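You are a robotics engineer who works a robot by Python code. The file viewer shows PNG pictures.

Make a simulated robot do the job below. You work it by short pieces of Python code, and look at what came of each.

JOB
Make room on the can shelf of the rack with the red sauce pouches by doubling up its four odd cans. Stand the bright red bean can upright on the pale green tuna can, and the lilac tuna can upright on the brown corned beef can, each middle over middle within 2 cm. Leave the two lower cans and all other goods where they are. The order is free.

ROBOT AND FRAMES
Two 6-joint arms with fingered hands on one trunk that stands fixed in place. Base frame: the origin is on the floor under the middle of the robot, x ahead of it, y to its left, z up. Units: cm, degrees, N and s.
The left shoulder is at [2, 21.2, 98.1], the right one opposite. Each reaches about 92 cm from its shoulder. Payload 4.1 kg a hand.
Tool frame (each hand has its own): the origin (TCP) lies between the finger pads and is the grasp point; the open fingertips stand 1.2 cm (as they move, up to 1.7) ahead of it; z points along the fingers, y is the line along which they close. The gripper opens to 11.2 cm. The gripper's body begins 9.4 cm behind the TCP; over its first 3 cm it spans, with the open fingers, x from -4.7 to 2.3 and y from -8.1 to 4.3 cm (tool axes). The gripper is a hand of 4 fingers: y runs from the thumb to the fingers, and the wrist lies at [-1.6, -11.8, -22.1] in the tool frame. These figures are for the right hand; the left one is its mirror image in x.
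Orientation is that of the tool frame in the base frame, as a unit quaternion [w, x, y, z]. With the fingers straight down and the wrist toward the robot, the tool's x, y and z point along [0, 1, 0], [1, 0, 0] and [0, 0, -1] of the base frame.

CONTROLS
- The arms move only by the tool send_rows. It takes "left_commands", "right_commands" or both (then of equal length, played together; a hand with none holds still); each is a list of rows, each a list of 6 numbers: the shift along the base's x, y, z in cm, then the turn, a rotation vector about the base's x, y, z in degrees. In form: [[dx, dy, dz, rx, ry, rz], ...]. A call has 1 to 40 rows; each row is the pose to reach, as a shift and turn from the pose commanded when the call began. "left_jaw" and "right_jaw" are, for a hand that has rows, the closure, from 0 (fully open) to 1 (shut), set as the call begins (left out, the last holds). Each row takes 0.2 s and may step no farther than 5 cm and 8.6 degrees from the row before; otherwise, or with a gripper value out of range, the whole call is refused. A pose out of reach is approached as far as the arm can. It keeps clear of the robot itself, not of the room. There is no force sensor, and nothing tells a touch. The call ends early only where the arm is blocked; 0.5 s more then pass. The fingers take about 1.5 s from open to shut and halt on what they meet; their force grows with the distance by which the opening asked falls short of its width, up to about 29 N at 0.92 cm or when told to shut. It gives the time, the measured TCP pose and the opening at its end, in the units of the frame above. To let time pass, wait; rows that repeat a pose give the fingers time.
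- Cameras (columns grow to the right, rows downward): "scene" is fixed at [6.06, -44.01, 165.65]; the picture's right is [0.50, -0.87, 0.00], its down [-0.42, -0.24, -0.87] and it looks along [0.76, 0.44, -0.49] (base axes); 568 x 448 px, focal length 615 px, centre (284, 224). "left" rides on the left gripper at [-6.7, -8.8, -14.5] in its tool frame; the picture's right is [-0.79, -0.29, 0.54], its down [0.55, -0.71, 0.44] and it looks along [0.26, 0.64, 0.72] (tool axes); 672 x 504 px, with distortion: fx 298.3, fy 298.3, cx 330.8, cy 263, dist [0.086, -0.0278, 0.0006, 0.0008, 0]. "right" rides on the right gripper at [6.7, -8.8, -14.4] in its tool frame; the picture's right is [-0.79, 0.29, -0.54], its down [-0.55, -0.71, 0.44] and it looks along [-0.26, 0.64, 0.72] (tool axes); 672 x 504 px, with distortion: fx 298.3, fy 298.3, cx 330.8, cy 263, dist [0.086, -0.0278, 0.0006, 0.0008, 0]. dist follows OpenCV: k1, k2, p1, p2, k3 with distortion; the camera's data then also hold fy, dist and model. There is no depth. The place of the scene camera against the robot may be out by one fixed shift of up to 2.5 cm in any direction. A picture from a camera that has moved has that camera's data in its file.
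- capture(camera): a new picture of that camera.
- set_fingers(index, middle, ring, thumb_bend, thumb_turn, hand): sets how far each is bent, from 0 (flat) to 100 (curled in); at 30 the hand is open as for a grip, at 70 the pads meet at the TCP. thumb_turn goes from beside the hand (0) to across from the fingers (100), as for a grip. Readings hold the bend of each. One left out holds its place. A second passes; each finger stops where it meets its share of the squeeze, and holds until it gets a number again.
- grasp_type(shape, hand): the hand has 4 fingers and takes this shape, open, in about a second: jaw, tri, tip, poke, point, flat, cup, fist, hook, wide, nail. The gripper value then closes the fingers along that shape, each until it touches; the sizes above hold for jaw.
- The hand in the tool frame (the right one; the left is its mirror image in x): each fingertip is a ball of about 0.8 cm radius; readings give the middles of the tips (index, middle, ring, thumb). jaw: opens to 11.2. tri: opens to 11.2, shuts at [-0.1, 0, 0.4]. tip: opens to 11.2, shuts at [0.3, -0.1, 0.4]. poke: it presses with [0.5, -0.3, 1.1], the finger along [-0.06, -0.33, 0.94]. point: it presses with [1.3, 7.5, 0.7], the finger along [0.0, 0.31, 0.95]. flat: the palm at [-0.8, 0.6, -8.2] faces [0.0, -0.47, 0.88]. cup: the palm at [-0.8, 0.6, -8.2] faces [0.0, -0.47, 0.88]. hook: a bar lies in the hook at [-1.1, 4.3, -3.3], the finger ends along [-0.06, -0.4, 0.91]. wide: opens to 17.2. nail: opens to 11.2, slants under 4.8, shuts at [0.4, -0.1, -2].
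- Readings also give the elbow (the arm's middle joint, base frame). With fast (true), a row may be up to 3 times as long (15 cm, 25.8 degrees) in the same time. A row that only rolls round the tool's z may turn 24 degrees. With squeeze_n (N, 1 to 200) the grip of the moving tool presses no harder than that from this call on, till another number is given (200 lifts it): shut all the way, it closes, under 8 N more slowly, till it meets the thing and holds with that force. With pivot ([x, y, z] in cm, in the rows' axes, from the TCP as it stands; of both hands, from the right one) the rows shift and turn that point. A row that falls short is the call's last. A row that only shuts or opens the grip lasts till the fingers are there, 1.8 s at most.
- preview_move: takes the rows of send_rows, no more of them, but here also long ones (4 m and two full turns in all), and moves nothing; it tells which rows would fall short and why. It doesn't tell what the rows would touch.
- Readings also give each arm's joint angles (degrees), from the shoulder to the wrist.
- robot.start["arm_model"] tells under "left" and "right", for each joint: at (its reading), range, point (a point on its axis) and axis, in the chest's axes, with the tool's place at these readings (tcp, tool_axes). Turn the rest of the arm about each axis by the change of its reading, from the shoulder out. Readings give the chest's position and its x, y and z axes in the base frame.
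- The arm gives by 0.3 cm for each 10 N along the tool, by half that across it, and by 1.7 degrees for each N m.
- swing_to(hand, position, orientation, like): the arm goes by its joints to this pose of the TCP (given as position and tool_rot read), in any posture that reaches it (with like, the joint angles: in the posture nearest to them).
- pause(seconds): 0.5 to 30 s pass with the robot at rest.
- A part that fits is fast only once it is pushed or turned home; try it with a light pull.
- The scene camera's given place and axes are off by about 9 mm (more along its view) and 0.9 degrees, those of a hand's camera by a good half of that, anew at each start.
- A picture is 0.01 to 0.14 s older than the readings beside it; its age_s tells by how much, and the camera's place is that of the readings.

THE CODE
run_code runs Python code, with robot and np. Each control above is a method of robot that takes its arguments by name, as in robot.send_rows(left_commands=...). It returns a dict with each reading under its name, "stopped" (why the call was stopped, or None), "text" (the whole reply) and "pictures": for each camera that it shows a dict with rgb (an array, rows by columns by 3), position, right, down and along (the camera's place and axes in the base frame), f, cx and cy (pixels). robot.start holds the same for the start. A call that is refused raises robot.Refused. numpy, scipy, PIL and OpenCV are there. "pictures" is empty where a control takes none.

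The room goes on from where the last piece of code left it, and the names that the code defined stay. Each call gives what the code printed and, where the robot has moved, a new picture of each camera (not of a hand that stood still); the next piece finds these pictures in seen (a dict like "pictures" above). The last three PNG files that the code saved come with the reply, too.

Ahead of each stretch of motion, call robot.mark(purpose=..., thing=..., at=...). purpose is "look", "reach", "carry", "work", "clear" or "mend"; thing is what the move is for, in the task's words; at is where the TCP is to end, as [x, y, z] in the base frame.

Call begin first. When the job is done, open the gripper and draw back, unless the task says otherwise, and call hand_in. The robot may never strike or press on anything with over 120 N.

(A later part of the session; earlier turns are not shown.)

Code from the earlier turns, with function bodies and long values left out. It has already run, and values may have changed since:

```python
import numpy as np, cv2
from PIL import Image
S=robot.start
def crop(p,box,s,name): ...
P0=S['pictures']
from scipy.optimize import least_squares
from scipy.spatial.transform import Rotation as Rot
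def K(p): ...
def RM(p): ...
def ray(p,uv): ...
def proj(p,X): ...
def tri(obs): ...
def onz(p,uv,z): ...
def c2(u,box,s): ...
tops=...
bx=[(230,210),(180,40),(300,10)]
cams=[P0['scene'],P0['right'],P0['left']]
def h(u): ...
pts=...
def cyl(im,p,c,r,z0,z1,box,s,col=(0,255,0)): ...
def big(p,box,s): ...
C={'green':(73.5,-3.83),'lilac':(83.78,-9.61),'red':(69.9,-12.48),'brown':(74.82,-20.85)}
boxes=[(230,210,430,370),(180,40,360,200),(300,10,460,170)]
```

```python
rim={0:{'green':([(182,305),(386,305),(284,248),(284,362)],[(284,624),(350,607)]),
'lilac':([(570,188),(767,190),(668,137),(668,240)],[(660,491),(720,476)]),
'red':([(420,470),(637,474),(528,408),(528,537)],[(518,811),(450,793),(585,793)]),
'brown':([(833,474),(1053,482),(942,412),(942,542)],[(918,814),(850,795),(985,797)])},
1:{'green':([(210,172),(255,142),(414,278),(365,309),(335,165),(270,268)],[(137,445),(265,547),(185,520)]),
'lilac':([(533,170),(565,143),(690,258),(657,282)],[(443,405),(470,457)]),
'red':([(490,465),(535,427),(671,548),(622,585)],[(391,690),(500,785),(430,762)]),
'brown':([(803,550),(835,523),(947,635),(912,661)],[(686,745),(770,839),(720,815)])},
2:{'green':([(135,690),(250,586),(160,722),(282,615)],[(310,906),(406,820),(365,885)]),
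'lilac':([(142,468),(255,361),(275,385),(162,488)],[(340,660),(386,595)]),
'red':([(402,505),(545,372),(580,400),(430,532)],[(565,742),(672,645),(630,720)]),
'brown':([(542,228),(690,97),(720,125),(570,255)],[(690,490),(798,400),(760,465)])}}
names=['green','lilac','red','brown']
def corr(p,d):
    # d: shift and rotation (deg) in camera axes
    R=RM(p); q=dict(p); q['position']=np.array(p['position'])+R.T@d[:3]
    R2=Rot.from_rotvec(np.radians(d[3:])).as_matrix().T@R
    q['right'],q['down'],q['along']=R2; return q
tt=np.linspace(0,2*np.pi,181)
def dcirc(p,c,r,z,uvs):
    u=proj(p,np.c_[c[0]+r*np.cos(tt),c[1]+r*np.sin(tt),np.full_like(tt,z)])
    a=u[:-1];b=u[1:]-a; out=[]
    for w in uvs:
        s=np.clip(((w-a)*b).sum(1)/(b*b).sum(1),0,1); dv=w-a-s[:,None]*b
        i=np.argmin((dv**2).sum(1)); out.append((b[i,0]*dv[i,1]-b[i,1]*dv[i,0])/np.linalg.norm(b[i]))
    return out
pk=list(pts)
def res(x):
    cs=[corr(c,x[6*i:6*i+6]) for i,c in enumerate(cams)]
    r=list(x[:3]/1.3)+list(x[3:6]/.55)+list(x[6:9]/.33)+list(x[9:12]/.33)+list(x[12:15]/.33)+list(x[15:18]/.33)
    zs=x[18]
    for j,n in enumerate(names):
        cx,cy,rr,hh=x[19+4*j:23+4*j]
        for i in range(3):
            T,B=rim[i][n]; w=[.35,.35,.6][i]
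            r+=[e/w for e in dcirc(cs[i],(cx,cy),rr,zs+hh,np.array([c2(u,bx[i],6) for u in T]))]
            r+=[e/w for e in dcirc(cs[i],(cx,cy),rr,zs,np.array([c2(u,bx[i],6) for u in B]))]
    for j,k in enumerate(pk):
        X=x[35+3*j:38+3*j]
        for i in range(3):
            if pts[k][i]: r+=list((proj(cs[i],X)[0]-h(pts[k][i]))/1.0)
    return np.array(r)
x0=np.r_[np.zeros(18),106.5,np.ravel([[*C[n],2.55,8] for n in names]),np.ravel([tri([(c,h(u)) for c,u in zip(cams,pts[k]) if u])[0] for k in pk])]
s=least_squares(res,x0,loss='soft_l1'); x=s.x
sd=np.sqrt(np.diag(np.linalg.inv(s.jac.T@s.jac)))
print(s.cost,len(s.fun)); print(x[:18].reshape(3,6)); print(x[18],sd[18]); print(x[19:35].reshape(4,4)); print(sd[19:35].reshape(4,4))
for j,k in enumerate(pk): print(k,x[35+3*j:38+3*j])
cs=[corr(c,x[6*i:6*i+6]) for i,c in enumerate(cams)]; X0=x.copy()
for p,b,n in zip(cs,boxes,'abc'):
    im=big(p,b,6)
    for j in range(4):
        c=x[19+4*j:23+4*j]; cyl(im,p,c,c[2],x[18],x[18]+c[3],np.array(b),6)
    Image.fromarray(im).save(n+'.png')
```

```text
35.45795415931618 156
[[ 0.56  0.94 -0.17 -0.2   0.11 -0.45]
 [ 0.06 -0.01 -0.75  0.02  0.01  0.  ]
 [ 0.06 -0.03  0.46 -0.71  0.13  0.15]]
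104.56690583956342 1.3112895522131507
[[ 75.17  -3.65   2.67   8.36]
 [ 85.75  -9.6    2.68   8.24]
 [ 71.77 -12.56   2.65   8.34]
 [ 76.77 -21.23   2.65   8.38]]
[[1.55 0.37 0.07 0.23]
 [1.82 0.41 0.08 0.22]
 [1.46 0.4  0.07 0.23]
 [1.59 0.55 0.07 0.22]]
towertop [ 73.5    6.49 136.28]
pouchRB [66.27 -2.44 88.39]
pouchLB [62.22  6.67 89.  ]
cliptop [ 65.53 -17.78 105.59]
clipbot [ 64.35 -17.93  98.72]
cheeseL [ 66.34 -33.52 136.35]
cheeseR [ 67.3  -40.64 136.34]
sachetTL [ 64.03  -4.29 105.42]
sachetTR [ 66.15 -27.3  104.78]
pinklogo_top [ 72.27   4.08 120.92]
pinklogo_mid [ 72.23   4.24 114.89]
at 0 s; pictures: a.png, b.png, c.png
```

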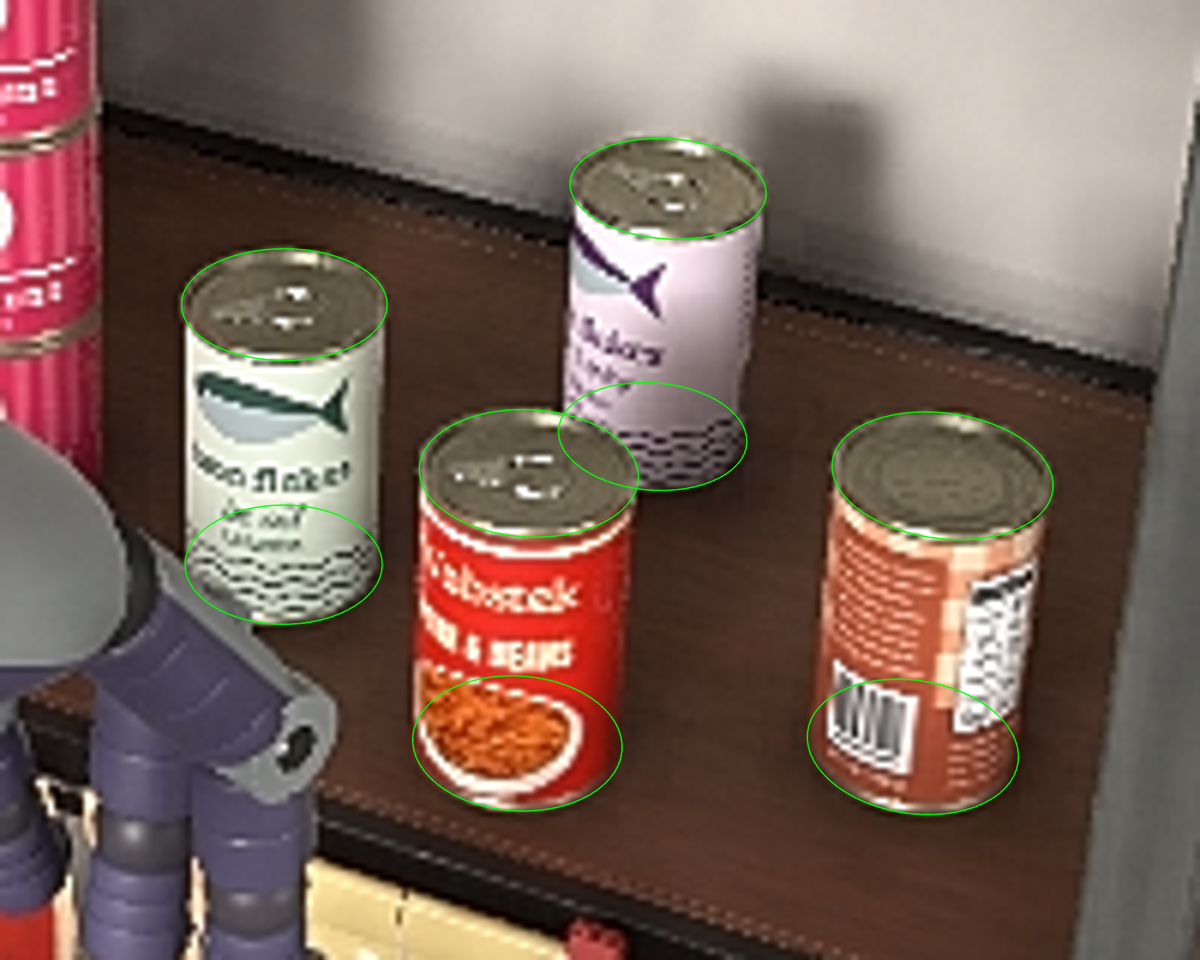

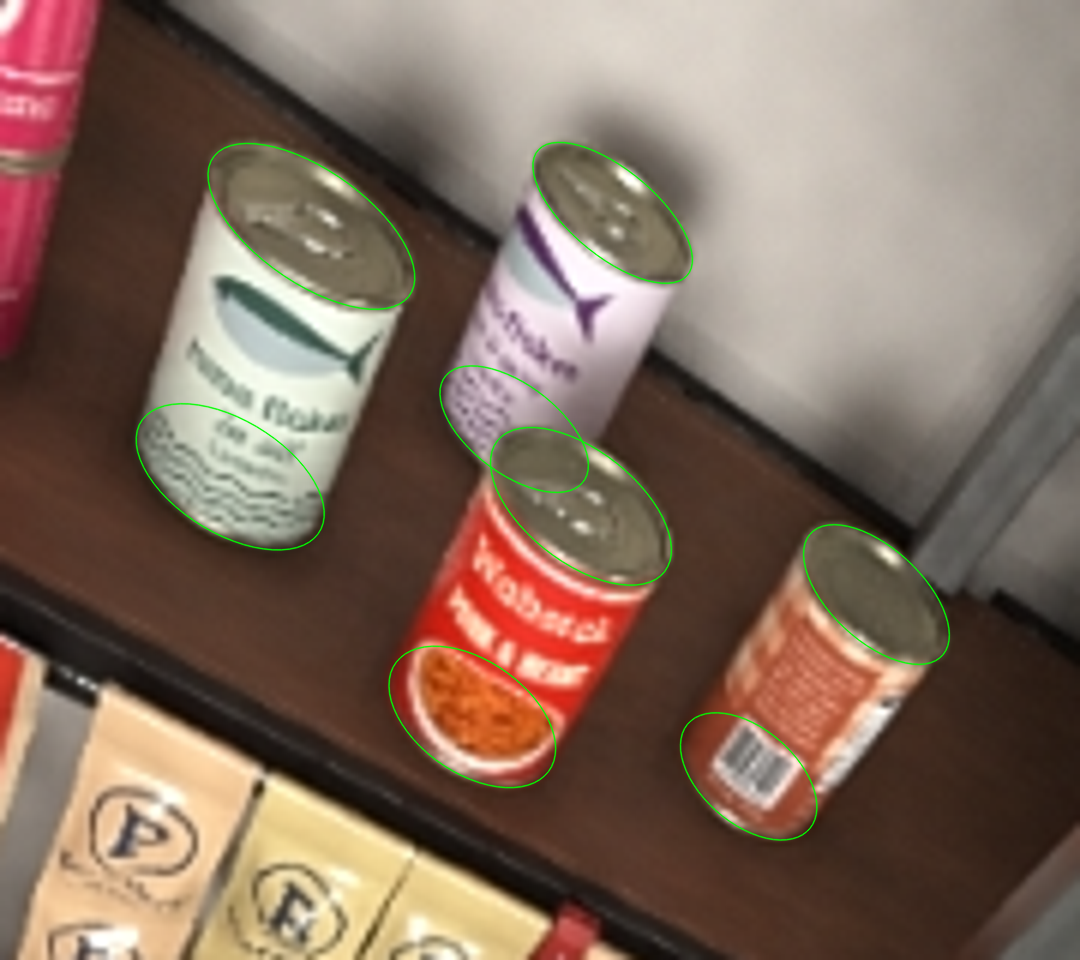

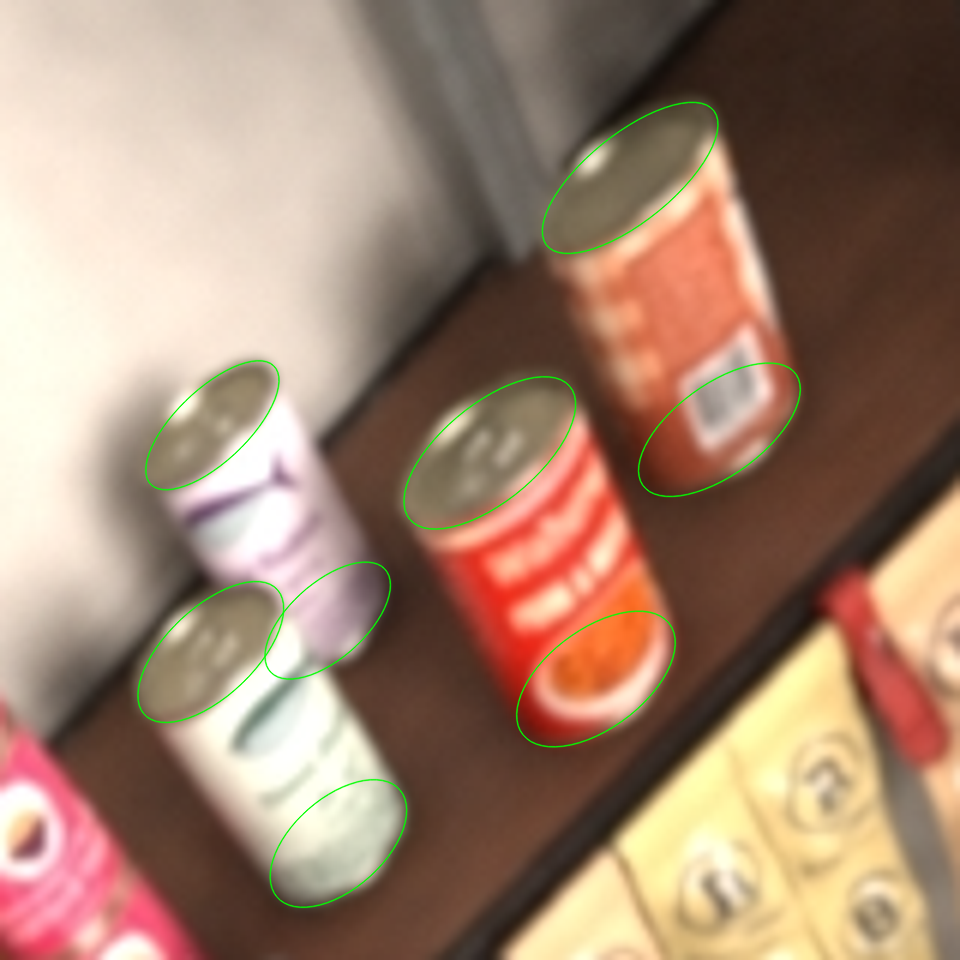

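```python
zs=X0[18]
for n,i,u in [('post L',0,(810,790)),('post R',0,(857,797)),('post r',1,(645,440)),('post r2',1,(668,452)),('post l',2,(975,122)),('backpost',0,(900,575)),('backpost',1,(675,275)),('backedge',0,(500,462)),('backedge',0,(840,552)),('front',0,(490,657)),('front',0,(800,772)),('pinkbot front',1,(335,200)),('pink bot R',1,(372,185)),('pink bot L',1,(298,160)),('orange bot',1,(255,155))]:
    print(n,onz(cs[i],h(u),zs))
print('pink top',tri([(cs[0],h((460,385))),(cs[2],h((541,210)))]))
print('milk corner',tri([(cs[0],h((170,285))),(cs[2],h((315,352)))]))
print('clip',tri([(cs[1],h((333,205))),(cs[2],h((692,343)))]))
def Rq(q): return Rot.from_quat([q[1],q[2],q[3],q[0]])
def Rg(psi,p):
    a,b=np.radians([psi,p]); f=np.array([np.cos(a),np.sin(a),0]); up=np.array([0,0,1.])
    z=f*np.cos(b)-up*np.sin(b); xx=f*np.sin(b)+up*np.cos(b); return Rot.from_matrix(np.c_[xx,np.cross(z,xx),z])
AM=S['arm_model']['right']; chest=np.array(S['chest position'])
def fk(q):
    R=np.eye(3);t=np.zeros(3);J=[]
    for i in range(7):
        pt=np.array(AM['point'][i]);J.append(R@pt+t+chest)
        if i==2: continue
        Ri=Rot.from_rotvec(np.array(AM['axis'][i])*np.radians(q[i]-AM['at'][i])).as_matrix()
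        t=t+R@(pt-Ri@pt);R=R@Ri
    return R@np.array(AM['tcp'])+t+chest,Rot.from_matrix(R@np.array(AM['tool_axes']).T),np.array(J)
def ik(P,R,q0):
    def f(q):
        p,r,_=fk(np.insert(q,2,0)); return np.r_[p-P,(r*R.inv()).as_rotvec()*20]
    s=least_squares(f,np.delete(q0,2)); return np.insert(s.x,2,0),np.sqrt(2*s.cost)
p0=np.array(S['right_position']);R0=Rq(S['right_tool_rot'])
Rr=Rg(15,25); Pr=np.array([71.8,-12.56,zs+6.2]); Ppre=Pr-12*Rr.as_matrix()[:,2]
rv=(Rr*R0.inv()).as_rotvec(); print(np.degrees(rv),np.degrees(np.linalg.norm(rv)),Ppre)
q=np.array(AM['at'])
for s_ in np.linspace(0,1,11):
    q,e=ik(p0+(Ppre-p0)*s_,Rot.from_rotvec(rv*s_)*R0,q); J=fk(q)[2]; print(q,round(e,2),J[3],J[5])
for P,R in [(Pr,Rr),([75.2,-3.65,zs+15.5],Rg(40,25)),([85.75,-9.6,zs+6.2],Rg(33,25)),([76.8,-21.2,zs+15.5],Rg(25,25))]:
    q,e=ik(np.array(P),R,q); J=fk(q)[2]; print(P,q,round(e,2),J[3],J[5])
print(robot.preview_move(right_commands=[list(Ppre-p0)+list(np.degrees(rv)),list(Pr-p0)+list(np.degrees(rv))])['text'])
```

```text
post L [ 66.54 -28.75 104.57]
post R [ 67.53 -31.68 104.57]
post r [ 66.42 -27.81 104.57]
post r2 [ 66.6  -30.5  104.57]
post l [ 66.94 -28.3  104.57]
backpost [ 94.05 -26.5  104.57]
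backpost [ 94.13 -26.31 104.57]
backedge [ 92.67  12.91 104.57]
backedge [ 94.76 -20.96 104.57]
front [ 67.24  -2.66 104.57]
front [ 67.78 -27.57 104.57]
pinkbot front [ 72.14   3.65 104.57]
pink bot R [ 76.44   2.55 104.57]
pink bot L [ 73.88   7.26 104.57]
orange bot [ 71.59   9.24 104.57]
pink top (array([ 73.8 ,   3.83, 123.28]), [0.07, 0.07])
milk corner (array([ 62.6 ,  20.7 , 131.49]), [0.24, 0.24])
clip (array([ 65.37,   1.42, 109.76]), [0.01, 0.01])
[ 50.9  -45.69 -58.6 ] 90.07171302960731 [ 61.29 -15.37 115.84]
[-54.    -5.13   0.    86.69 -43.94  92.77  51.57] 0.0 [  2.27 -33.93 133.16] [ 21.56 -20.32 150.91]
[-50.73  -6.26   0.    92.73 -46.16  84.05  60.95] 0.0 [  1.82 -34.48 132.96] [ 22.6  -20.42 148.59]
[-47.49  -6.86   0.    98.77 -49.49  75.53  71.5 ] 0.0 [  1.53 -34.73 132.86] [ 23.68 -20.25 146.08]
[-44.24  -6.82   0.   104.67 -54.27  67.48  83.6 ] 0.0 [  1.51 -34.69 132.88] [ 24.85 -19.79 143.42]
[-40.92  -6.01   0.   110.22 -60.85  60.3   97.59] 0.0 [  1.88 -34.33 133.02] [ 26.14 -19.04 140.65]
[-37.51  -4.32   0.   115.12 -69.44  54.55 113.68] 0.0 [  2.75 -33.68 133.25] [ 27.59 -18.01 137.8 ]
[-34.11  -1.65   0.   118.95 -79.65  50.94 131.48] 0.0 [  4.22 -32.78 133.49] [ 29.23 -16.71 134.91]
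[-31.06   2.04   0.   121.34 -90.14  49.98 149.79] 0.0 [  6.34 -31.64 133.65] [ 31.09 -15.17 132.01]
[-28.7    6.72   0.   122.1  -99.11  51.61 167.03] 0.0 [  9.08 -30.27 133.59] [ 33.19 -13.4  129.15]
[ -27.16   12.22    0.    121.25 -105.44   55.09  182.19] 0.0 [ 12.27 -28.64 133.19] [ 35.56 -11.45 126.37]
[ -26.29   18.37    0.    118.82 -109.02   59.45  195.07] 0.0 [ 15.71 -26.74 132.37] [ 38.2   -9.33 123.7 ]
[ 71.8  -12.56 110.77] [ -21.59   35.93    0.    100.08 -112.47   56.02  195.12] 0.0 [ 25.14 -22.37 127.39] [ 48.7   -6.52 118.63]
[75.2, -3.65, np.float64(120.06690583956342)] [ -23.53   36.71    0.     80.43 -100.63   29.12  165.79] 0.0 [ 25.17 -21.38 127.39] [ 51.71  -7.94 127.93]
[85.75, -9.6, np.float64(110.76690583956342)] [ -14.51   54.78    0.     59.43 -101.87   27.16  165.2 ] 0.0 [ 33.57 -20.02 118.12] [ 61.91 -11.   118.63]
[76.8, -21.2, np.float64(120.06690583956342)] [ -12.08   31.79    0.     81.76 -102.03   32.37  167.09] 0.0 [ 24.29 -27.06 127.5 ] [ 53.   -19.27 127.93]
right hand would fall short: row 1, 2 (row 1: joint 6 at its end (1 is at the shoulder); short by 5.1 cm and 15.0 degrees; another posture of the arm reaches the last pose)
right fingertips at the last pose, as now bent (base frame): [[74.2, -18.4, 111.7], [73.3, -18.8, 109.6], [72.0, -19.1, 107.7], [70.3, -6.3, 110.7]]
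at 0 s; pictures: scene
```

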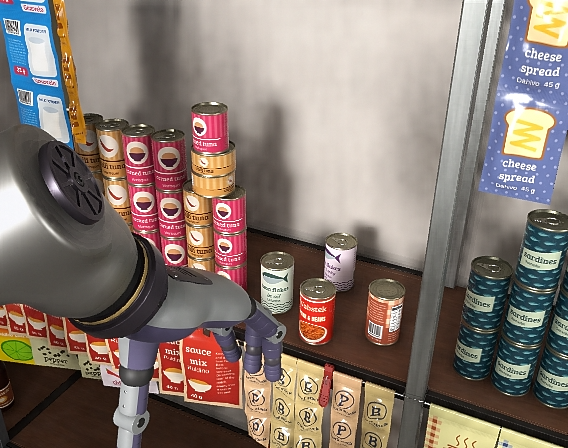

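```python
qA=np.array([-21.59,35.93,0,100.08,-112.47,56.02,195.12])
for nm,P in [('red',Pr),('ongreen',[75.2,-3.65,zs+15.5]),('lilac',[85.75,-9.6,zs+6.2]),('onbrown',[76.8,-21.2,zs+15.5])]:
    print(nm)
    for p_ in (20,25,30,35,45):
        row=[]
        for psi in (10,20,30,40,50):
            q,e=ik(np.array(P),Rg(psi,p_),qA); row.append('%4.0f/%4.0f/%4.0f/%3.1f'%(q[3],q[5],q[6],e))
        print(p_,row)
qB,e=ik(Ppre,Rr,np.array([-26.29,18.37,0,118.82,71,-59.45,15]));print(qB,e)
for s_ in np.linspace(0,1,11):
    p,r,J=fk(np.array(AM['at'])*(1-s_)+qB*s_); print(p,r.as_matrix()[:,2],p+r.apply([6.7,-8.8,-14.4]))
```

```text
red
20 [' 100/  63/ 203/0.0', ' 105/  52/ 206/0.0', ' 105/  41/ 211/0.0', ' 102/  28/ 221/0.0', '  89/  12/ 256/0.0']
25 ['  97/  61/ 194/0.0', ' 102/  50/ 196/0.0', ' 104/  38/ 199/0.0', ' 101/  25/ 207/0.0', '  90/   7/ 240/0.0']
30 ['  94/  61/ 185/0.0', '  99/  50/ 186/0.0', ' 101/  38/ 187/0.0', ' 100/  24/ 191/0.0', '  94/   8/ 207/0.0']
35 ['  89/  61/ 175/0.0', '  95/  50/ 175/0.0', '  98/  38/ 174/0.0', '  99/  25/ 173/0.0', '  96/  11/ 173/0.0']
45 ['  76/  65/ 155/0.0', '  84/  55/ 152/0.0', '  88/  43/ 147/0.0', '  90/  32/ 139/0.0', '  89/  23/ 124/0.0']
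ongreen
20 ['  67/  65/ 176/0.0', '  77/  54/ 179/0.0', '  82/  41/ 181/0.0', '  84/  28/ 183/0.0', '  82/  13/ 188/0.0']
25 ['  59/  67/ 166/0.0', '  71/  55/ 168/0.0', '  78/  42/ 168/0.0', '  80/  29/ 166/0.0', '  80/  16/ 159/0.0']
30 ['  49/  70/ 154/0.0', '  64/  57/ 156/0.0', '  71/  45/ 154/0.0', '  75/  33/ 148/0.0', '  74/  22/ 133/0.0']
35 ['  25/  76/ 135/0.1', '  54/  61/ 144/0.0', '  63/  49/ 141/0.0', '  67/  38/ 133/0.0', '  65/  30/ 115/0.0']
45 ['  24/  78/ 128/2.3', '  24/  73/ 118/1.0', '  24/  68/ 108/0.0', '  41/  55/ 105/0.0', '  41/  50/  91/0.0']
lilac
20 ['  42/  54/ 170/0.0', '  58/  42/ 178/0.0', '  63/  30/ 183/0.0', '  62/  16/ 188/0.0', '  50/  -4/ 213/0.1']
25 ['  25/  56/ 151/0.3', '  51/  44/ 164/0.0', '  58/  31/ 166/0.0', '  60/  18/ 162/0.0', '  55/   9/ 128/0.0']
30 ['  25/  57/ 146/1.2', '  37/  47/ 145/0.0', '  50/  35/ 146/0.0', '  52/  24/ 135/0.0', '  39/  23/  91/0.0']
35 ['  25/  58/ 141/2.1', '  25/  52/ 131/0.8', '  27/  44/ 119/0.0', '  34/  34/ 108/0.0', '  21/  36/  79/0.4']
45 ['  25/  61/ 132/4.2', '  25/  55/ 122/3.0', '  25/  50/ 111/2.2', '  24/  45/  96/1.9', '  22/  41/  80/2.1']
onbrown
20 ['  81/  51/ 181/0.0', '  85/  38/ 182/0.0', '  85/  24/ 185/0.0', '  81/   7/ 194/0.0', '  77/   1/ 111/0.0']
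25 ['  76/  52/ 169/0.0', '  81/  39/ 168/0.0', '  82/  26/ 165/0.0', '  81/  12/ 155/0.0', '  66/ -15/ 209/0.0']
30 ['  69/  54/ 157/0.0', '  75/  42/ 154/0.0', '  77/  30/ 147/0.0', '  74/  20/ 126/0.0', '  60/  22/  77/0.0']
35 ['  60/  58/ 145/0.0', '  67/  46/ 141/0.0', '  69/  36/ 130/0.0', '  66/  28/ 109/0.0', '  54/  31/  74/0.0']
45 ['  24/  72/ 115/0.3', '  42/  61/ 114/0.0', '  47/  52/ 104/0.0', '  44/  48/  87/0.0', '  29/  53/  65/0.0']
[-29.43  20.67   0.    92.56  87.8  -57.55 -13.18] 4.7853069242663265e-09
[ 33.53 -20.63 128.67] [-0.  0. -1.] [ 25.88 -12.66 143.08]
[ 35.42 -12.37 126.79] [-0.03  0.18 -0.98] [ 26.55  -9.22 142.32]
[ 36.7   -4.69 126.5 ] [-0.07  0.38 -0.92] [ 27.45  -6.62 142.01]
[ 38.29   1.62 127.8 ] [-0.08  0.59 -0.81] [ 28.85  -4.83 141.91]
[ 40.94   5.88 130.14] [-0.04  0.77 -0.64] [ 30.87  -3.78 141.75]
[ 45.     7.59 132.52] [ 0.06  0.89 -0.44] [ 33.51  -3.4  141.29]
[ 50.2    6.57 133.78] [ 0.23  0.94 -0.26] [ 36.65  -3.61 140.29]
[ 55.7   3.  132.9] [ 0.46  0.88 -0.14] [ 40.11  -4.38 138.57]
[ 60.21  -2.52 129.37] [ 0.68  0.72 -0.12] [ 43.6   -5.69 135.98]
[ 62.41  -9.03 123.37] [ 0.84  0.49 -0.22] [ 46.75  -7.45 132.44]
[ 61.29 -15.37 115.84] [ 0.88  0.23 -0.42] [ 49.15  -9.52 128.  ]
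at 0 s; pictures: none, as the robot has not moved
```

```python
def Rg(psi,p,rho=0):
    a,b=np.radians([psi,p]); f=np.array([np.cos(a),np.sin(a),0]); up=np.array([0,0,1.])
    z=f*np.cos(b)-up*np.sin(b); xx=f*np.sin(b)+up*np.cos(b)
    return Rot.from_rotvec(-f*np.radians(rho))*Rot.from_matrix(np.c_[xx,np.cross(z,xx),z])
print(Rg(0,33,6).as_matrix())
for p_,rho in [(30,6),(30,10),(33,6),(33,8),(35,5),(38,0),(38,4)]:
    R=Rg(12,p_,rho); out=[]
    for P,RR in [(Pr-12*R.as_matrix()[:,2],R),(Pr,R),([75.2,-3.65,zs+16],Rg(40,p_,rho))]:
        q,e=ik(np.array(P),RR,qA); out.append('%4.0f/%4.0f/%4.0f/%3.1f'%(q[3],q[5],q[6],e))
    print(p_,rho,out)
cmd={'p':p0.copy(),'R':R0}
def rows_of(poses):
    return [list(map(float,np.r_[P-cmd['p'],np.degrees((R*cmd['R'].inv()).as_rotvec())])) for P,R in poses]
def line(P1,R1,n,P0_=None,R0_=None):
    a=cmd['p'] if P0_ is None else P0_; r=cmd['R'] if R0_ is None else R0_
    rv=(R1*r.inv()).as_rotvec(); t=np.arange(1,n+1)/n; s=0.35*t+0.65*(1-np.cos(np.pi*t))/2
    return [(a+(np.array(P1)-a)*k,Rot.from_rotvec(rv*k)*r) for k in s]
def steps(poses):
    L=[(cmd['p'],cmd['R'])]+poses
    return max(np.linalg.norm(b[0]-a[0]) for a,b in zip(L,L[1:])),max(np.degrees((b[1]*a[1].inv()).magnitude()) for a,b in zip(L,L[1:]))
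def go(poses,**k):
    r=robot.send_rows(right_commands=rows_of(poses),**k)
    cmd['p'],cmd['R']=poses[-1][0].copy(),poses[-1][1]
    print(r['text']); print('cmd',cmd['p'],'err',np.array(r['right_position'])-cmd['p'],np.degrees((Rq(r['right_tool_rot'])*cmd['R'].inv()).as_rotvec()))
    return r
Rr=Rg(12,33,7); Pr=np.array([71.5,-12.56,zs+6.2]); Ppre=Pr-12*Rr.as_matrix()[:,2]
path=line(Ppre,Rr,14); print(Ppre,steps(path))
print(robot.preview_move(right_commands=rows_of(path+[(Pr,Rr)]))['text'])
```

```text
[[ 0.54  0.    0.84]
 [ 0.09 -0.99 -0.06]
 [ 0.83  0.1  -0.54]]
30 6 [' 113/  67/ 184/0.0', '  96/  62/ 185/0.0', '  78/  33/ 155/0.0']
30 10 [' 114/  70/ 184/0.0', '  96/  65/ 184/0.0', '  80/  34/ 160/0.0']
33 6 [' 109/  67/ 178/0.0', '  93/  62/ 179/0.0', '  74/  36/ 146/0.0']
33 8 [' 109/  69/ 178/0.0', '  94/  64/ 179/0.0', '  75/  36/ 148/0.0']
35 5 [' 106/  67/ 173/0.0', '  91/  62/ 176/0.0', '  70/  38/ 138/0.0']
38 0 [' 100/  65/ 166/0.0', '  87/  60/ 169/0.0', '  59/  43/ 122/0.0']
38 4 [' 101/  68/ 167/0.0', '  88/  62/ 170/0.0', '  64/  42/ 128/0.0']
[ 61.49 -13.87 117.25] (np.float64(3.0174321931491344), np.float64(8.248270987420106))
right hand would fall short: row 13, 14, 15 (row 13: joint 6 at its end (1 is at the shoulder); short by 0.5 cm and 2.0 degrees; another posture of the arm reaches the last pose)
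right fingertips at the last pose, as now bent (base frame): [[73.7, -18.4, 112.3], [72.5, -19.0, 110.4], [71.0, -19.5, 108.7], [70.3, -6.3, 109.9]]
at 0 s; pictures: scene
```

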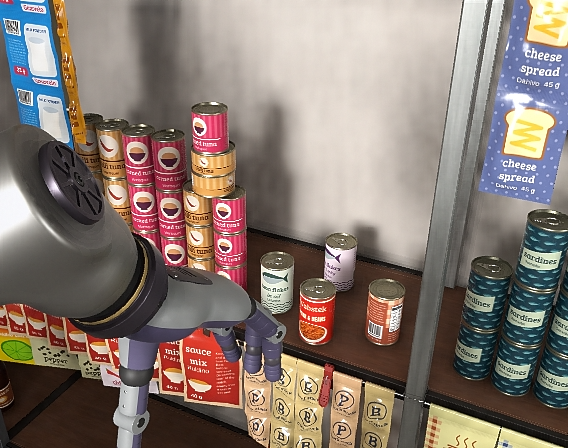

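```python
Rr=Rg(12,40,6); Pr=np.array([71.5,-12.56,zs+6.2]); Ppre=Pr-12*Rr.as_matrix()[:,2]
path=line(Ppre,Rr,13); print(Ppre,steps(path))
pv=robot.preview_move(right_commands=rows_of(path+[(Pr,Rr)]))['text']; print(pv)
if 'fall short' not in pv and steps(path)[1]<8.55:
    robot.mark(purpose='reach',thing='bright red bean can',at=list(map(float,Ppre)))
    r1=go(path,right_jaw=0.28)
```

```text
[ 62.34 -13.68 118.44] (np.float64(3.3062300873228776), np.float64(8.577126871394668))
every row is in reach
right fingertips at the last pose, as now bent (base frame): [[73.8, -18.4, 112.1], [72.4, -19.0, 110.3], [70.7, -19.5, 108.8], [70.3, -6.3, 110.0]]
at 0 s; pictures: scene
```

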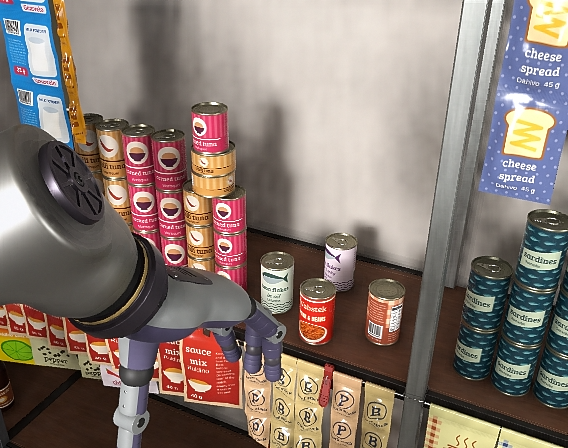

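```python
path=line(Ppre,Rr,14); print(Ppre,steps(path))
robot.mark(purpose='reach',thing='bright red bean can',at=list(map(float,Ppre)))
r1=go(path,right_jaw=0.28)
```

```text
[ 62.34 -13.68 118.44] (np.float64(3.0564656958066827), np.float64(7.9291801715551085))
t: 3.3
left_position: [30.42, 10.83, 128.78]
left_tool_rot: [0.0, 0.76, 0.65, 0.0]
left_finger_gap: 11.16
left_shape: jaw
left_bend: [30.0, 30.0, 30.0, 30.0, 97.0]
left_fingertips: [[-1.22, 6.23, 0.45], [1.16, 6.33, 0.39], [3.48, 6.38, 0.02], [0.08, -6.43, 0.25]]
left_joint angles: [-65.2, -2.3, 0.0, 87.2, -38.2, 89.3, 48.1]
left_elbow: [2.8, 32.47, 133.55]
right_position: [62.25, -13.67, 118.46]
right_tool_rot: [0.003, 0.898, 0.118, 0.424]
right_finger_gap: 7.8
right_shape: jaw
right_bend: [41.0, 41.0, 41.0, 43.0, 99.0]
right_fingertips: [[1.02, 4.86, 0.36], [-1.07, 4.78, 0.41], [-3.31, 4.86, 0.03], [-0.06, -4.86, 0.3]]
right_joint angles: [-34.1, 25.3, 0.0, 99.0, -86.2, 69.7, 163.2]
right_elbow: [18.17, -22.05, 132.06]
right joints allow a turn about the tool's z of: [50.0, -70.0]
chest position: [0.11, -0.13, 97.95]
chest axes: [[1.0, 0.0, -0.0001], [0.0, 1.0, -0.0001], [0.0001, 0.0001, 1.0]]
cmd [ 62.34 -13.68 118.44] err [-0.09  0.01  0.02] [-0.07  0.08  0.14]
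at 3 s; pictures: scene, right
```

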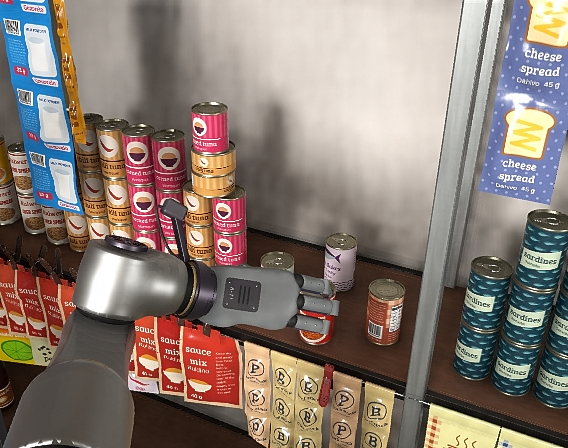

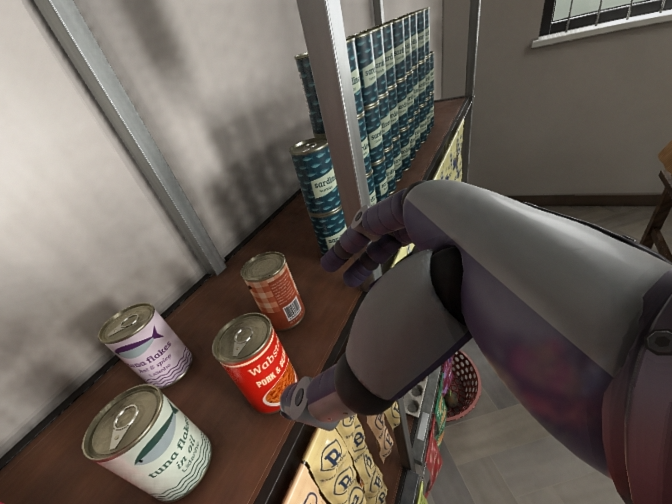

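```python
P1={k:dict(v) for k,v in seen.items()}
print({a:b for a,b in P1['right'].items() if a!='rgb'})
b1=(70,240,320,504)
im=big(P1['right'],b1,4); Image.fromarray(im).save('a.png')
c1=corr(P1['right'],X0[6:12])
for j in range(4):
    c=X0[19+4*j:23+4*j]; cyl(im,c1,c,c[2],X0[18],X0[18]+c[3],np.array(b1),4)
Image.fromarray(im).save('b.png')
bs=(150,190,420,370)
im=big(P1['scene'],bs,4)
tp=np.array(r1['right_position'])+Rq(r1['right_tool_rot']).apply(np.array(r1['right_fingertips']))
for u in proj(cs[0],tp): cv2.circle(im,tuple(np.round((u-bs[:2]+.5)*4).astype(int).tolist()),22,(0,255,0),1)
Image.fromarray(im).save('c.png')
```

```text
{'position': array([ 53.58,  -5.06, 131.68]), 'right': array([-0.84, -0.5 , -0.23]), 'down': array([-0.16,  0.62, -0.77]), 'along': array([ 0.52, -0.61, -0.59]), 'f': 298.3, 'cx': 330.8, 'cy': 263.0, 'fy': 298.3, 'dist': array([ 0.09, -0.03,  0.  ,  0.  ,  0.  ]), 'model': 'radial', 'age_s': 0.028}
at 3 s; pictures: a.png, b.png, c.png
```

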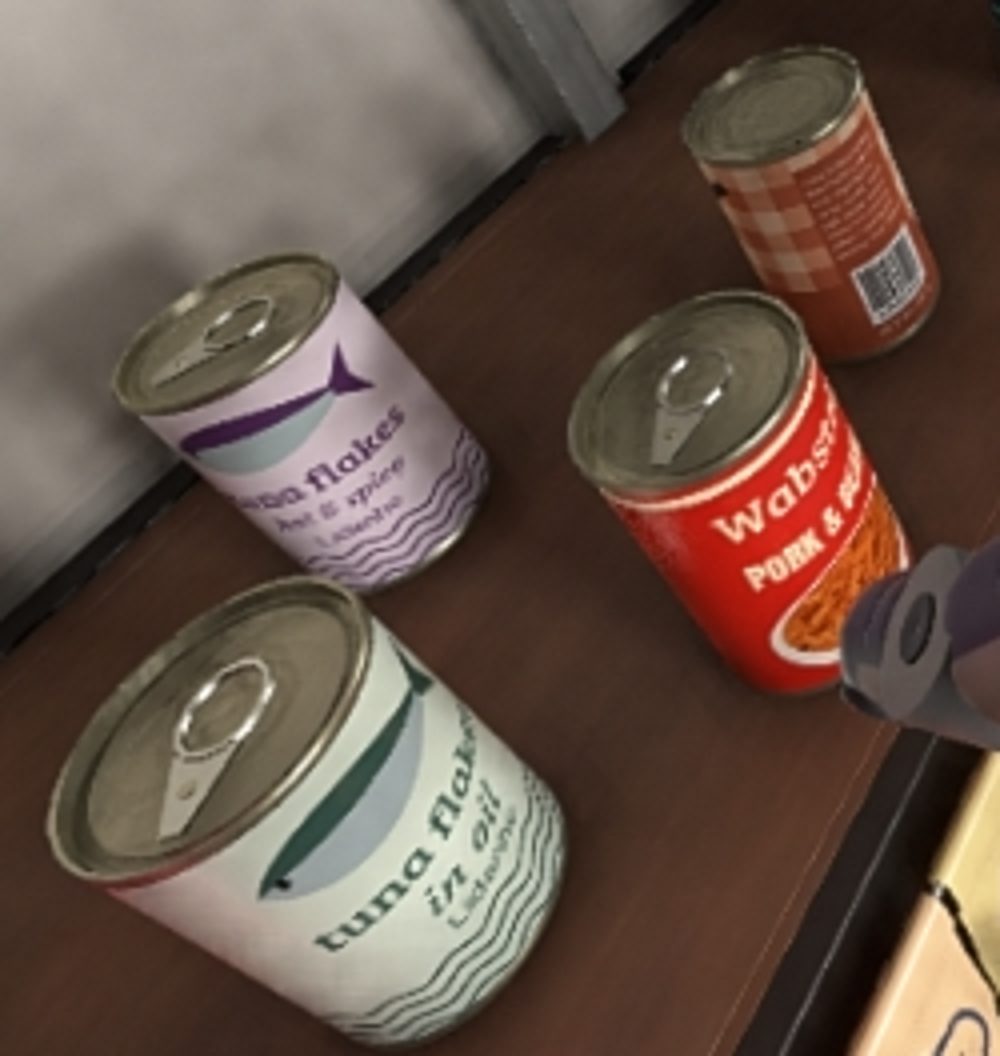

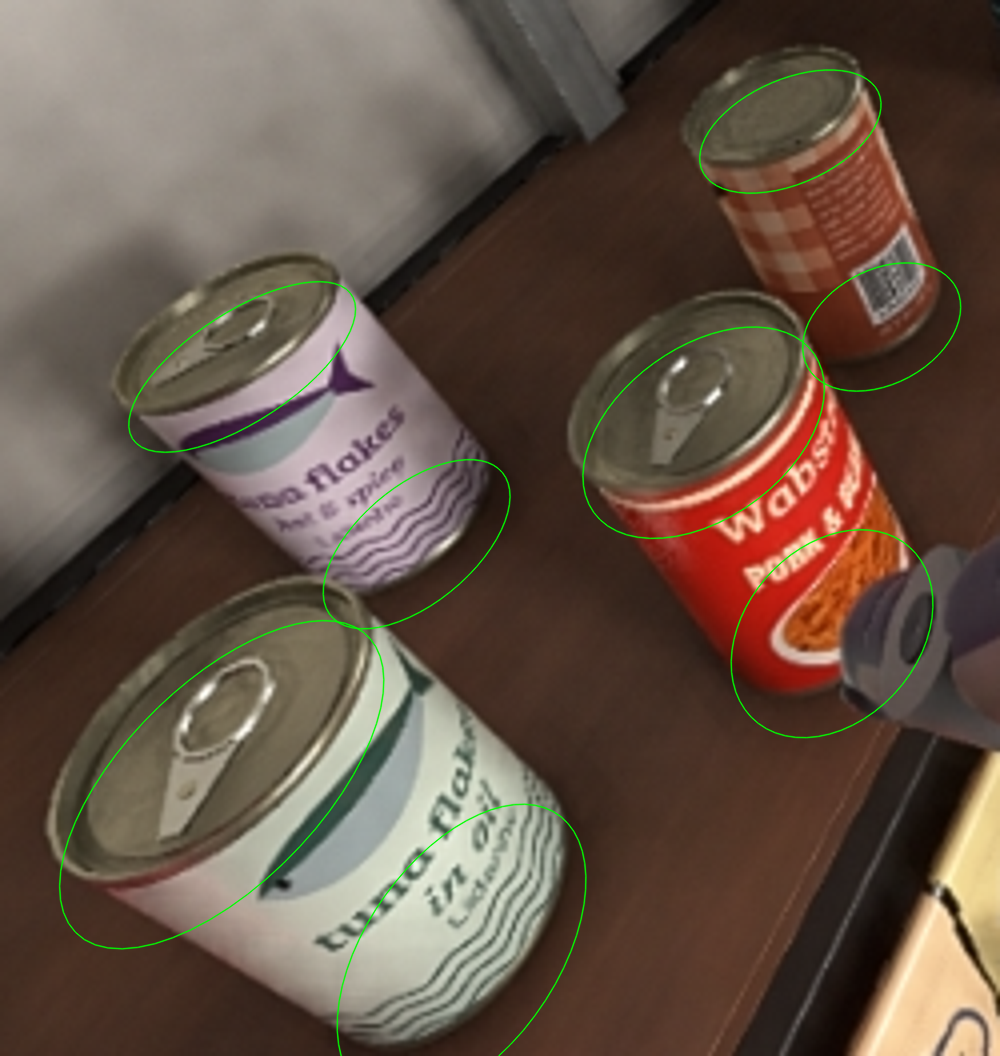

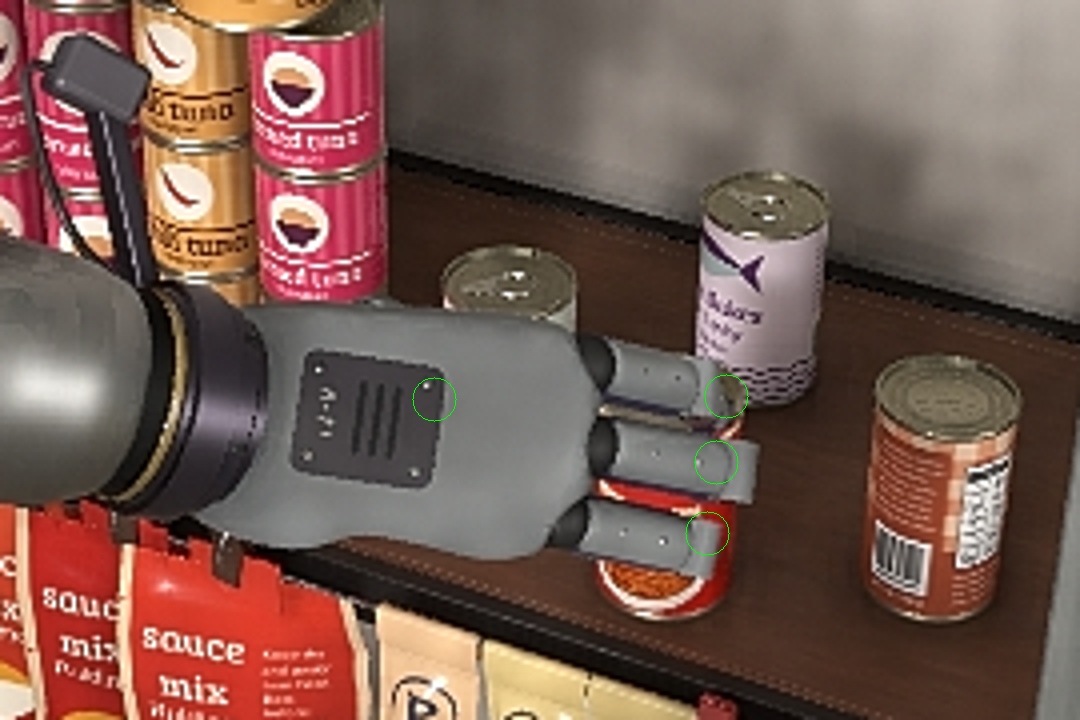

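```python
rim1={'green':([(47,825),(62,865),(100,880),(170,868),(250,820),(320,748),(362,675),(370,625),(345,586),(300,576),(240,594),(170,640),(105,705),(62,775)],[(566,840),(555,905),(520,970),(470,1020),(400,1048),(350,1037)]),
'lilac':([(112,390),(140,415),(200,402),(270,365),(325,315),(339,275),(300,254),(240,268),(180,300),(130,350)],[(491,475),(470,528),(420,572),(370,592)]),
'red':([(568,435),(590,482),(640,495),(710,478),(770,430),(803,370),(800,320),(745,290),(680,303),(620,343),(583,390)],[(790,694),(750,682),(830,688)]),
'brown':([(682,130),(705,161),(750,166),(810,147),(850,112),(863,78),(820,46),(760,56),(710,88)],[(940,285),(920,328),(880,353),(845,360)])}
extra=[(P1['right'],1,rim1,b1,4,.6)]
def res2(x):
    r=list(res(x))
    for p,ci,rm,b,s_,w in extra:
        c=corr(p,x[6*ci:6*ci+6])
        for j,n in enumerate(names):
            if n not in rm: continue
            cx,cy,rr,hh=x[19+4*j:23+4*j]; T,B=rm[n]
            if T: r+=[e/w for e in dcirc(c,(cx,cy),rr,x[18]+hh,np.array([c2(u,b,s_) for u in T]))]
            if B: r+=[e/w for e in dcirc(c,(cx,cy),rr,x[18],np.array([c2(u,b,s_) for u in B]))]
    return np.array(r)
def fit(x0):
    s=least_squares(res2,x0,loss='soft_l1'); x=s.x
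    sd=np.sqrt(np.diag(np.linalg.inv(s.jac.T@s.jac)))
    print(s.cost,len(s.fun)); print(x[:18].reshape(3,6)); print(sd[:18].reshape(3,6)); print(x[18],sd[18]); print(x[19:35].reshape(4,4)); print(sd[19:35].reshape(4,4)); return x
X1=fit(X0)
for j,k in enumerate(pk): print(k,X1[35+3*j:38+3*j])
im=big(P1['right'],b1,4); c1=corr(P1['right'],X1[6:12])
for j in range(4):
    c=X1[19+4*j:23+4*j]; cyl(im,c1,c,c[2],X1[18],X1[18]+c[3],np.array(b1),4)
Image.fromarray(im).save('b.png')
bh=(250,180,470,450); im=big(P1['right'],bh,4)
for cc,col in ((c1,(0,255,0)),(P1['right'],(255,255,0))):
    for X,u in zip(tp,proj(cc,tp)):
        cv2.circle(im,tuple(np.round((u-bh[:2]+.5)*4).astype(int).tolist()),int(4*298*.8/np.linalg.norm(X-cc['position'])),col,1)
Image.fromarray(im).save('c.png')
```

```text
55.089153405736425 217
[[ 0.74  1.03 -1.3   0.02  0.36 -0.67]
 [ 0.35  0.26 -1.03  0.16  0.4   0.08]
 [ 0.15 -0.07  0.18 -0.41  0.11  0.14]]
[[0.56 0.42 0.43 0.19 0.32 0.19]
 [0.16 0.21 0.43 0.13 0.16 0.2 ]
 [0.3  0.28 0.34 0.25 0.23 0.21]]
104.62326843037214 0.47860600424901917
[[ 75.57  -4.1    2.68   8.47]
 [ 86.39 -10.1    2.71   8.35]
 [ 72.16 -13.1    2.69   8.4 ]
 [ 77.3  -21.87   2.7    8.4 ]]
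[[0.36 0.23 0.03 0.07]
 [0.43 0.24 0.03 0.07]
 [0.33 0.22 0.03 0.07]
 [0.34 0.24 0.03 0.08]]
towertop [ 73.77   6.22 136.63]
pouchRB [66.77 -2.91 88.14]
pouchLB [62.69  6.32 88.72]
cliptop [ 65.92 -18.38 105.58]
clipbot [ 64.76 -18.55  98.61]
cheeseL [ 66.55 -34.23 136.78]
cheeseR [ 67.49 -41.44 136.81]
sachetTL [ 64.38  -4.73 105.42]
sachetTR [ 66.54 -28.03 104.77]
pinklogo_top [ 72.62   3.75 121.13]
pinklogo_mid [ 72.61   3.9  115.01]
at 3 s; pictures: b.png, c.png
```

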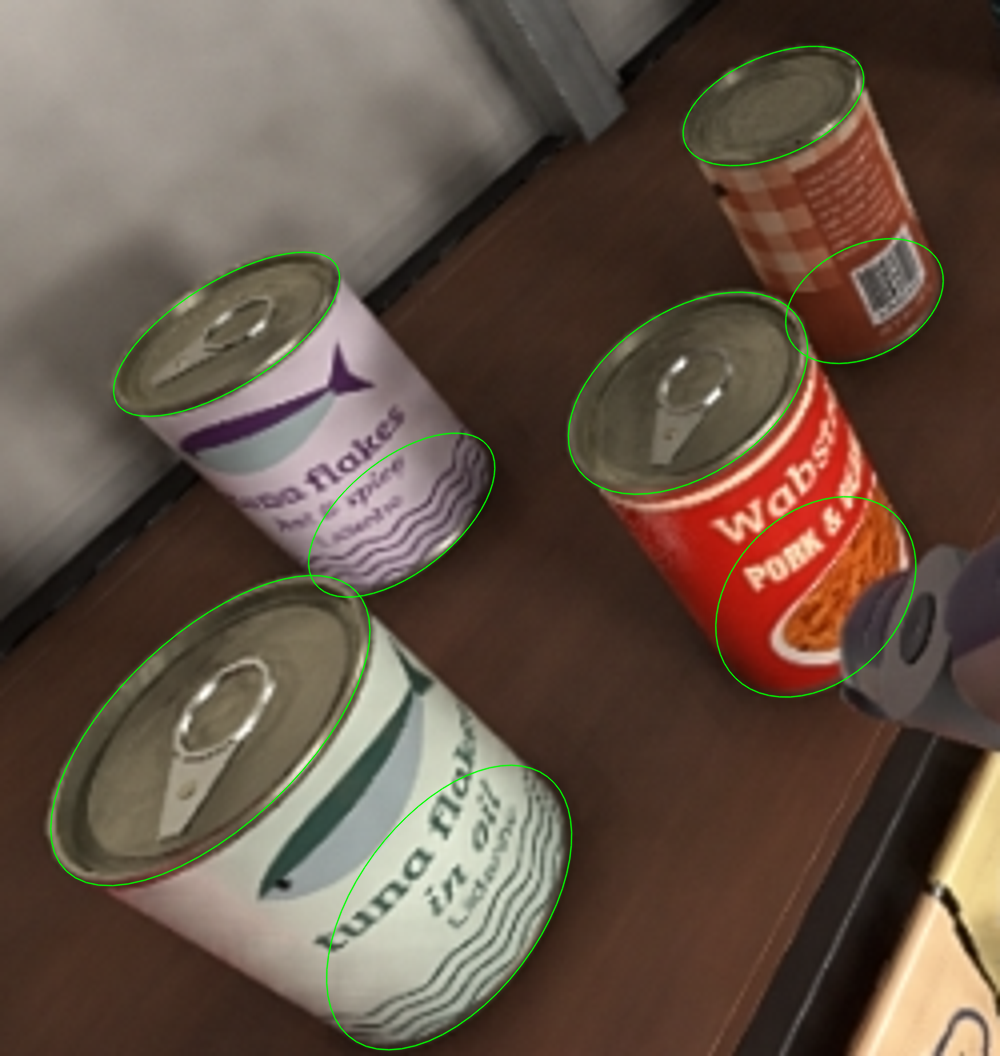

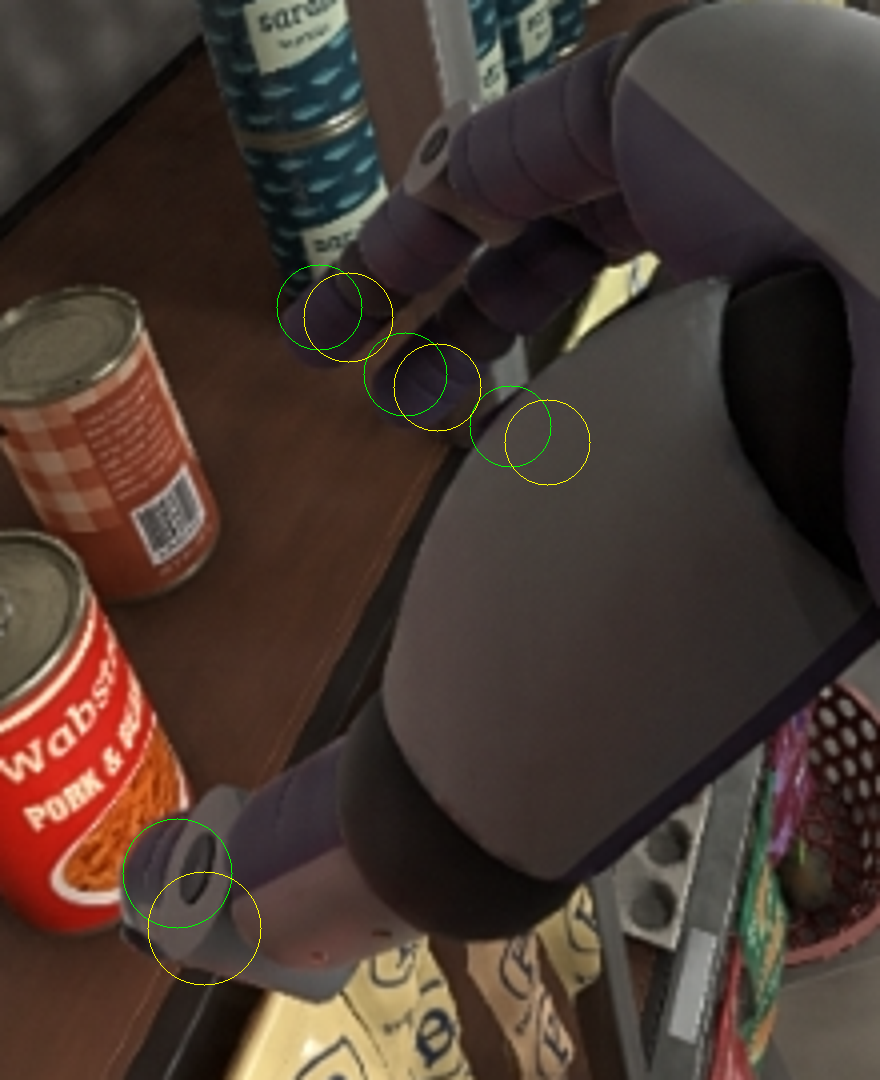

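```python
zs=X1[18]
def bez(ctrl,R1,n,rs=(0,1)):
    from math import comb
    ctrl=[cmd['p']]+[np.array(c,float) for c in ctrl]; m=len(ctrl)-1
    u=np.linspace(0,1,400); B=sum(comb(m,i)*(u**i*(1-u)**(m-i))[:,None]*c for i,c in enumerate(ctrl))
    L=np.r_[0,np.cumsum(np.linalg.norm(np.diff(B,axis=0),axis=1))]; L/=L[-1]
    t=np.arange(1,n+1)/n; s=0.3*t+0.7*(1-np.cos(np.pi*t))/2
    rv=(R1*cmd['R'].inv()).as_rotvec(); out=[]
    for k in s:
        w=np.clip((k-rs[0])/(rs[1]-rs[0]),0,1)
        out.append((np.array([np.interp(k,L,B[:,i]) for i in range(3)]),Rot.from_rotvec(rv*w)*cmd['R']))
    return out
Pr=np.array([72.15,-13.0,zs+6.1])
path=bez([Pr-7*Rr.as_matrix()[:,2],Pr],Rr,8); print(steps(path))
robot.mark(purpose='reach',thing='bright red bean can',at=list(map(float,Pr)))
r2=go(path)
```

```text
(np.float64(2.143778282028439), np.float64(2.143219219690637e-15))
t: 5.3
left_position: [30.41, 10.82, 128.79]
left_tool_rot: [0.0, 0.76, 0.65, 0.0]
left_finger_gap: 11.16
left_shape: jaw
left_bend: [30.0, 30.0, 30.0, 30.0, 97.0]
left_fingertips: [[-1.22, 6.23, 0.45], [1.16, 6.33, 0.39], [3.48, 6.38, 0.02], [0.08, -6.43, 0.25]]
left_joint angles: [-65.2, -2.3, 0.0, 87.2, -38.2, 89.3, 48.1]
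left_elbow: [2.8, 32.47, 133.55]
right_position: [72.14, -13.04, 110.72]
right_tool_rot: [0.003, 0.899, 0.118, 0.423]
right_finger_gap: 7.8
right_shape: jaw
right_bend: [41.0, 41.0, 41.0, 43.0, 99.0]
right_fingertips: [[1.02, 4.86, 0.36], [-1.07, 4.78, 0.41], [-3.31, 4.86, 0.03], [-0.06, -4.86, 0.3]]
right_joint angles: [-26.0, 40.8, 0.0, 86.1, -92.0, 63.0, 165.7]
right_elbow: [26.25, -19.05, 126.46]
right joints allow a turn about the tool's z of: [50.0, -60.0]
chest position: [0.1, -0.14, 97.95]
chest axes: [[1.0, 0.0, 0.0], [0.0, 1.0, 0.0], [0.0, 0.0, 1.0]]
cmd [ 72.15 -13.   110.72] err [-0.01 -0.04 -0.  ] [-0.08  0.23  0.13]
at 5 s; pictures: scene, right
```

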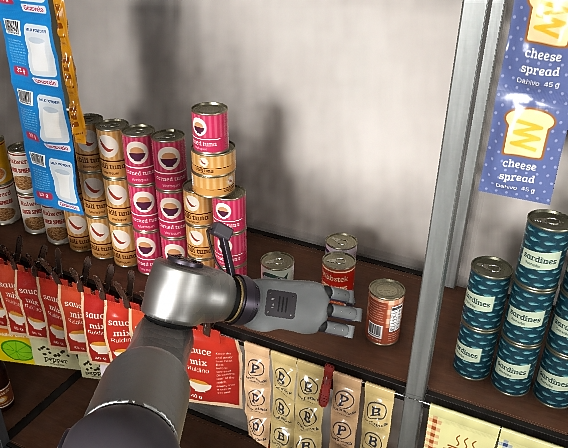

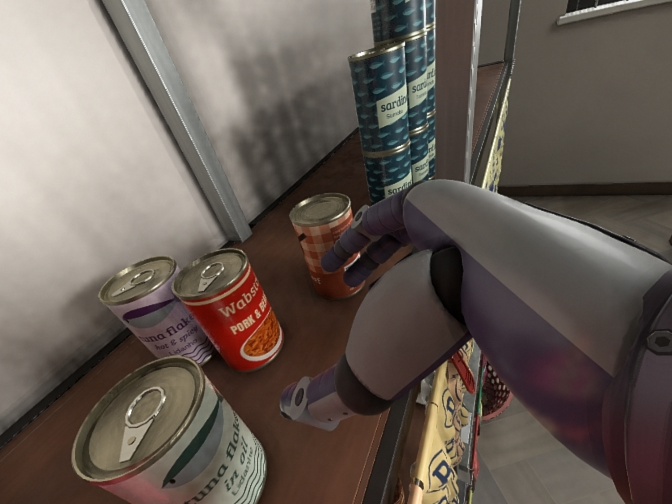

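```python
P2={k:dict(v) for k,v in seen.items()}
P2b={k:robot.capture(camera=k)['pictures'][k] for k in ('scene','right','left')}
b2=(60,180,380,504)
c2r=corr(P2b['right'],X1[6:12]); cs=[corr(c,X1[6*i:6*i+6]) for i,c in enumerate(cams)]
def over(p,c,b,s_,x,name,which=range(4)):
    im=big(p,b,s_)
    for j in which:
        q=x[19+4*j:23+4*j]; cyl(im,c,q,q[2],x[18],x[18]+q[3],np.array(b),s_)
    Image.fromarray(im).save(name)
over(P2b['right'],c2r,b2,4,X1,'a.png')
over(P2b['scene'],cs[0],boxes[0],6,X1,'b.png')
over(P2b['left'],cs[2],boxes[2],6,X1,'c.png')
```

```text
at 5 s; pictures: a.png, b.png, c.png
```

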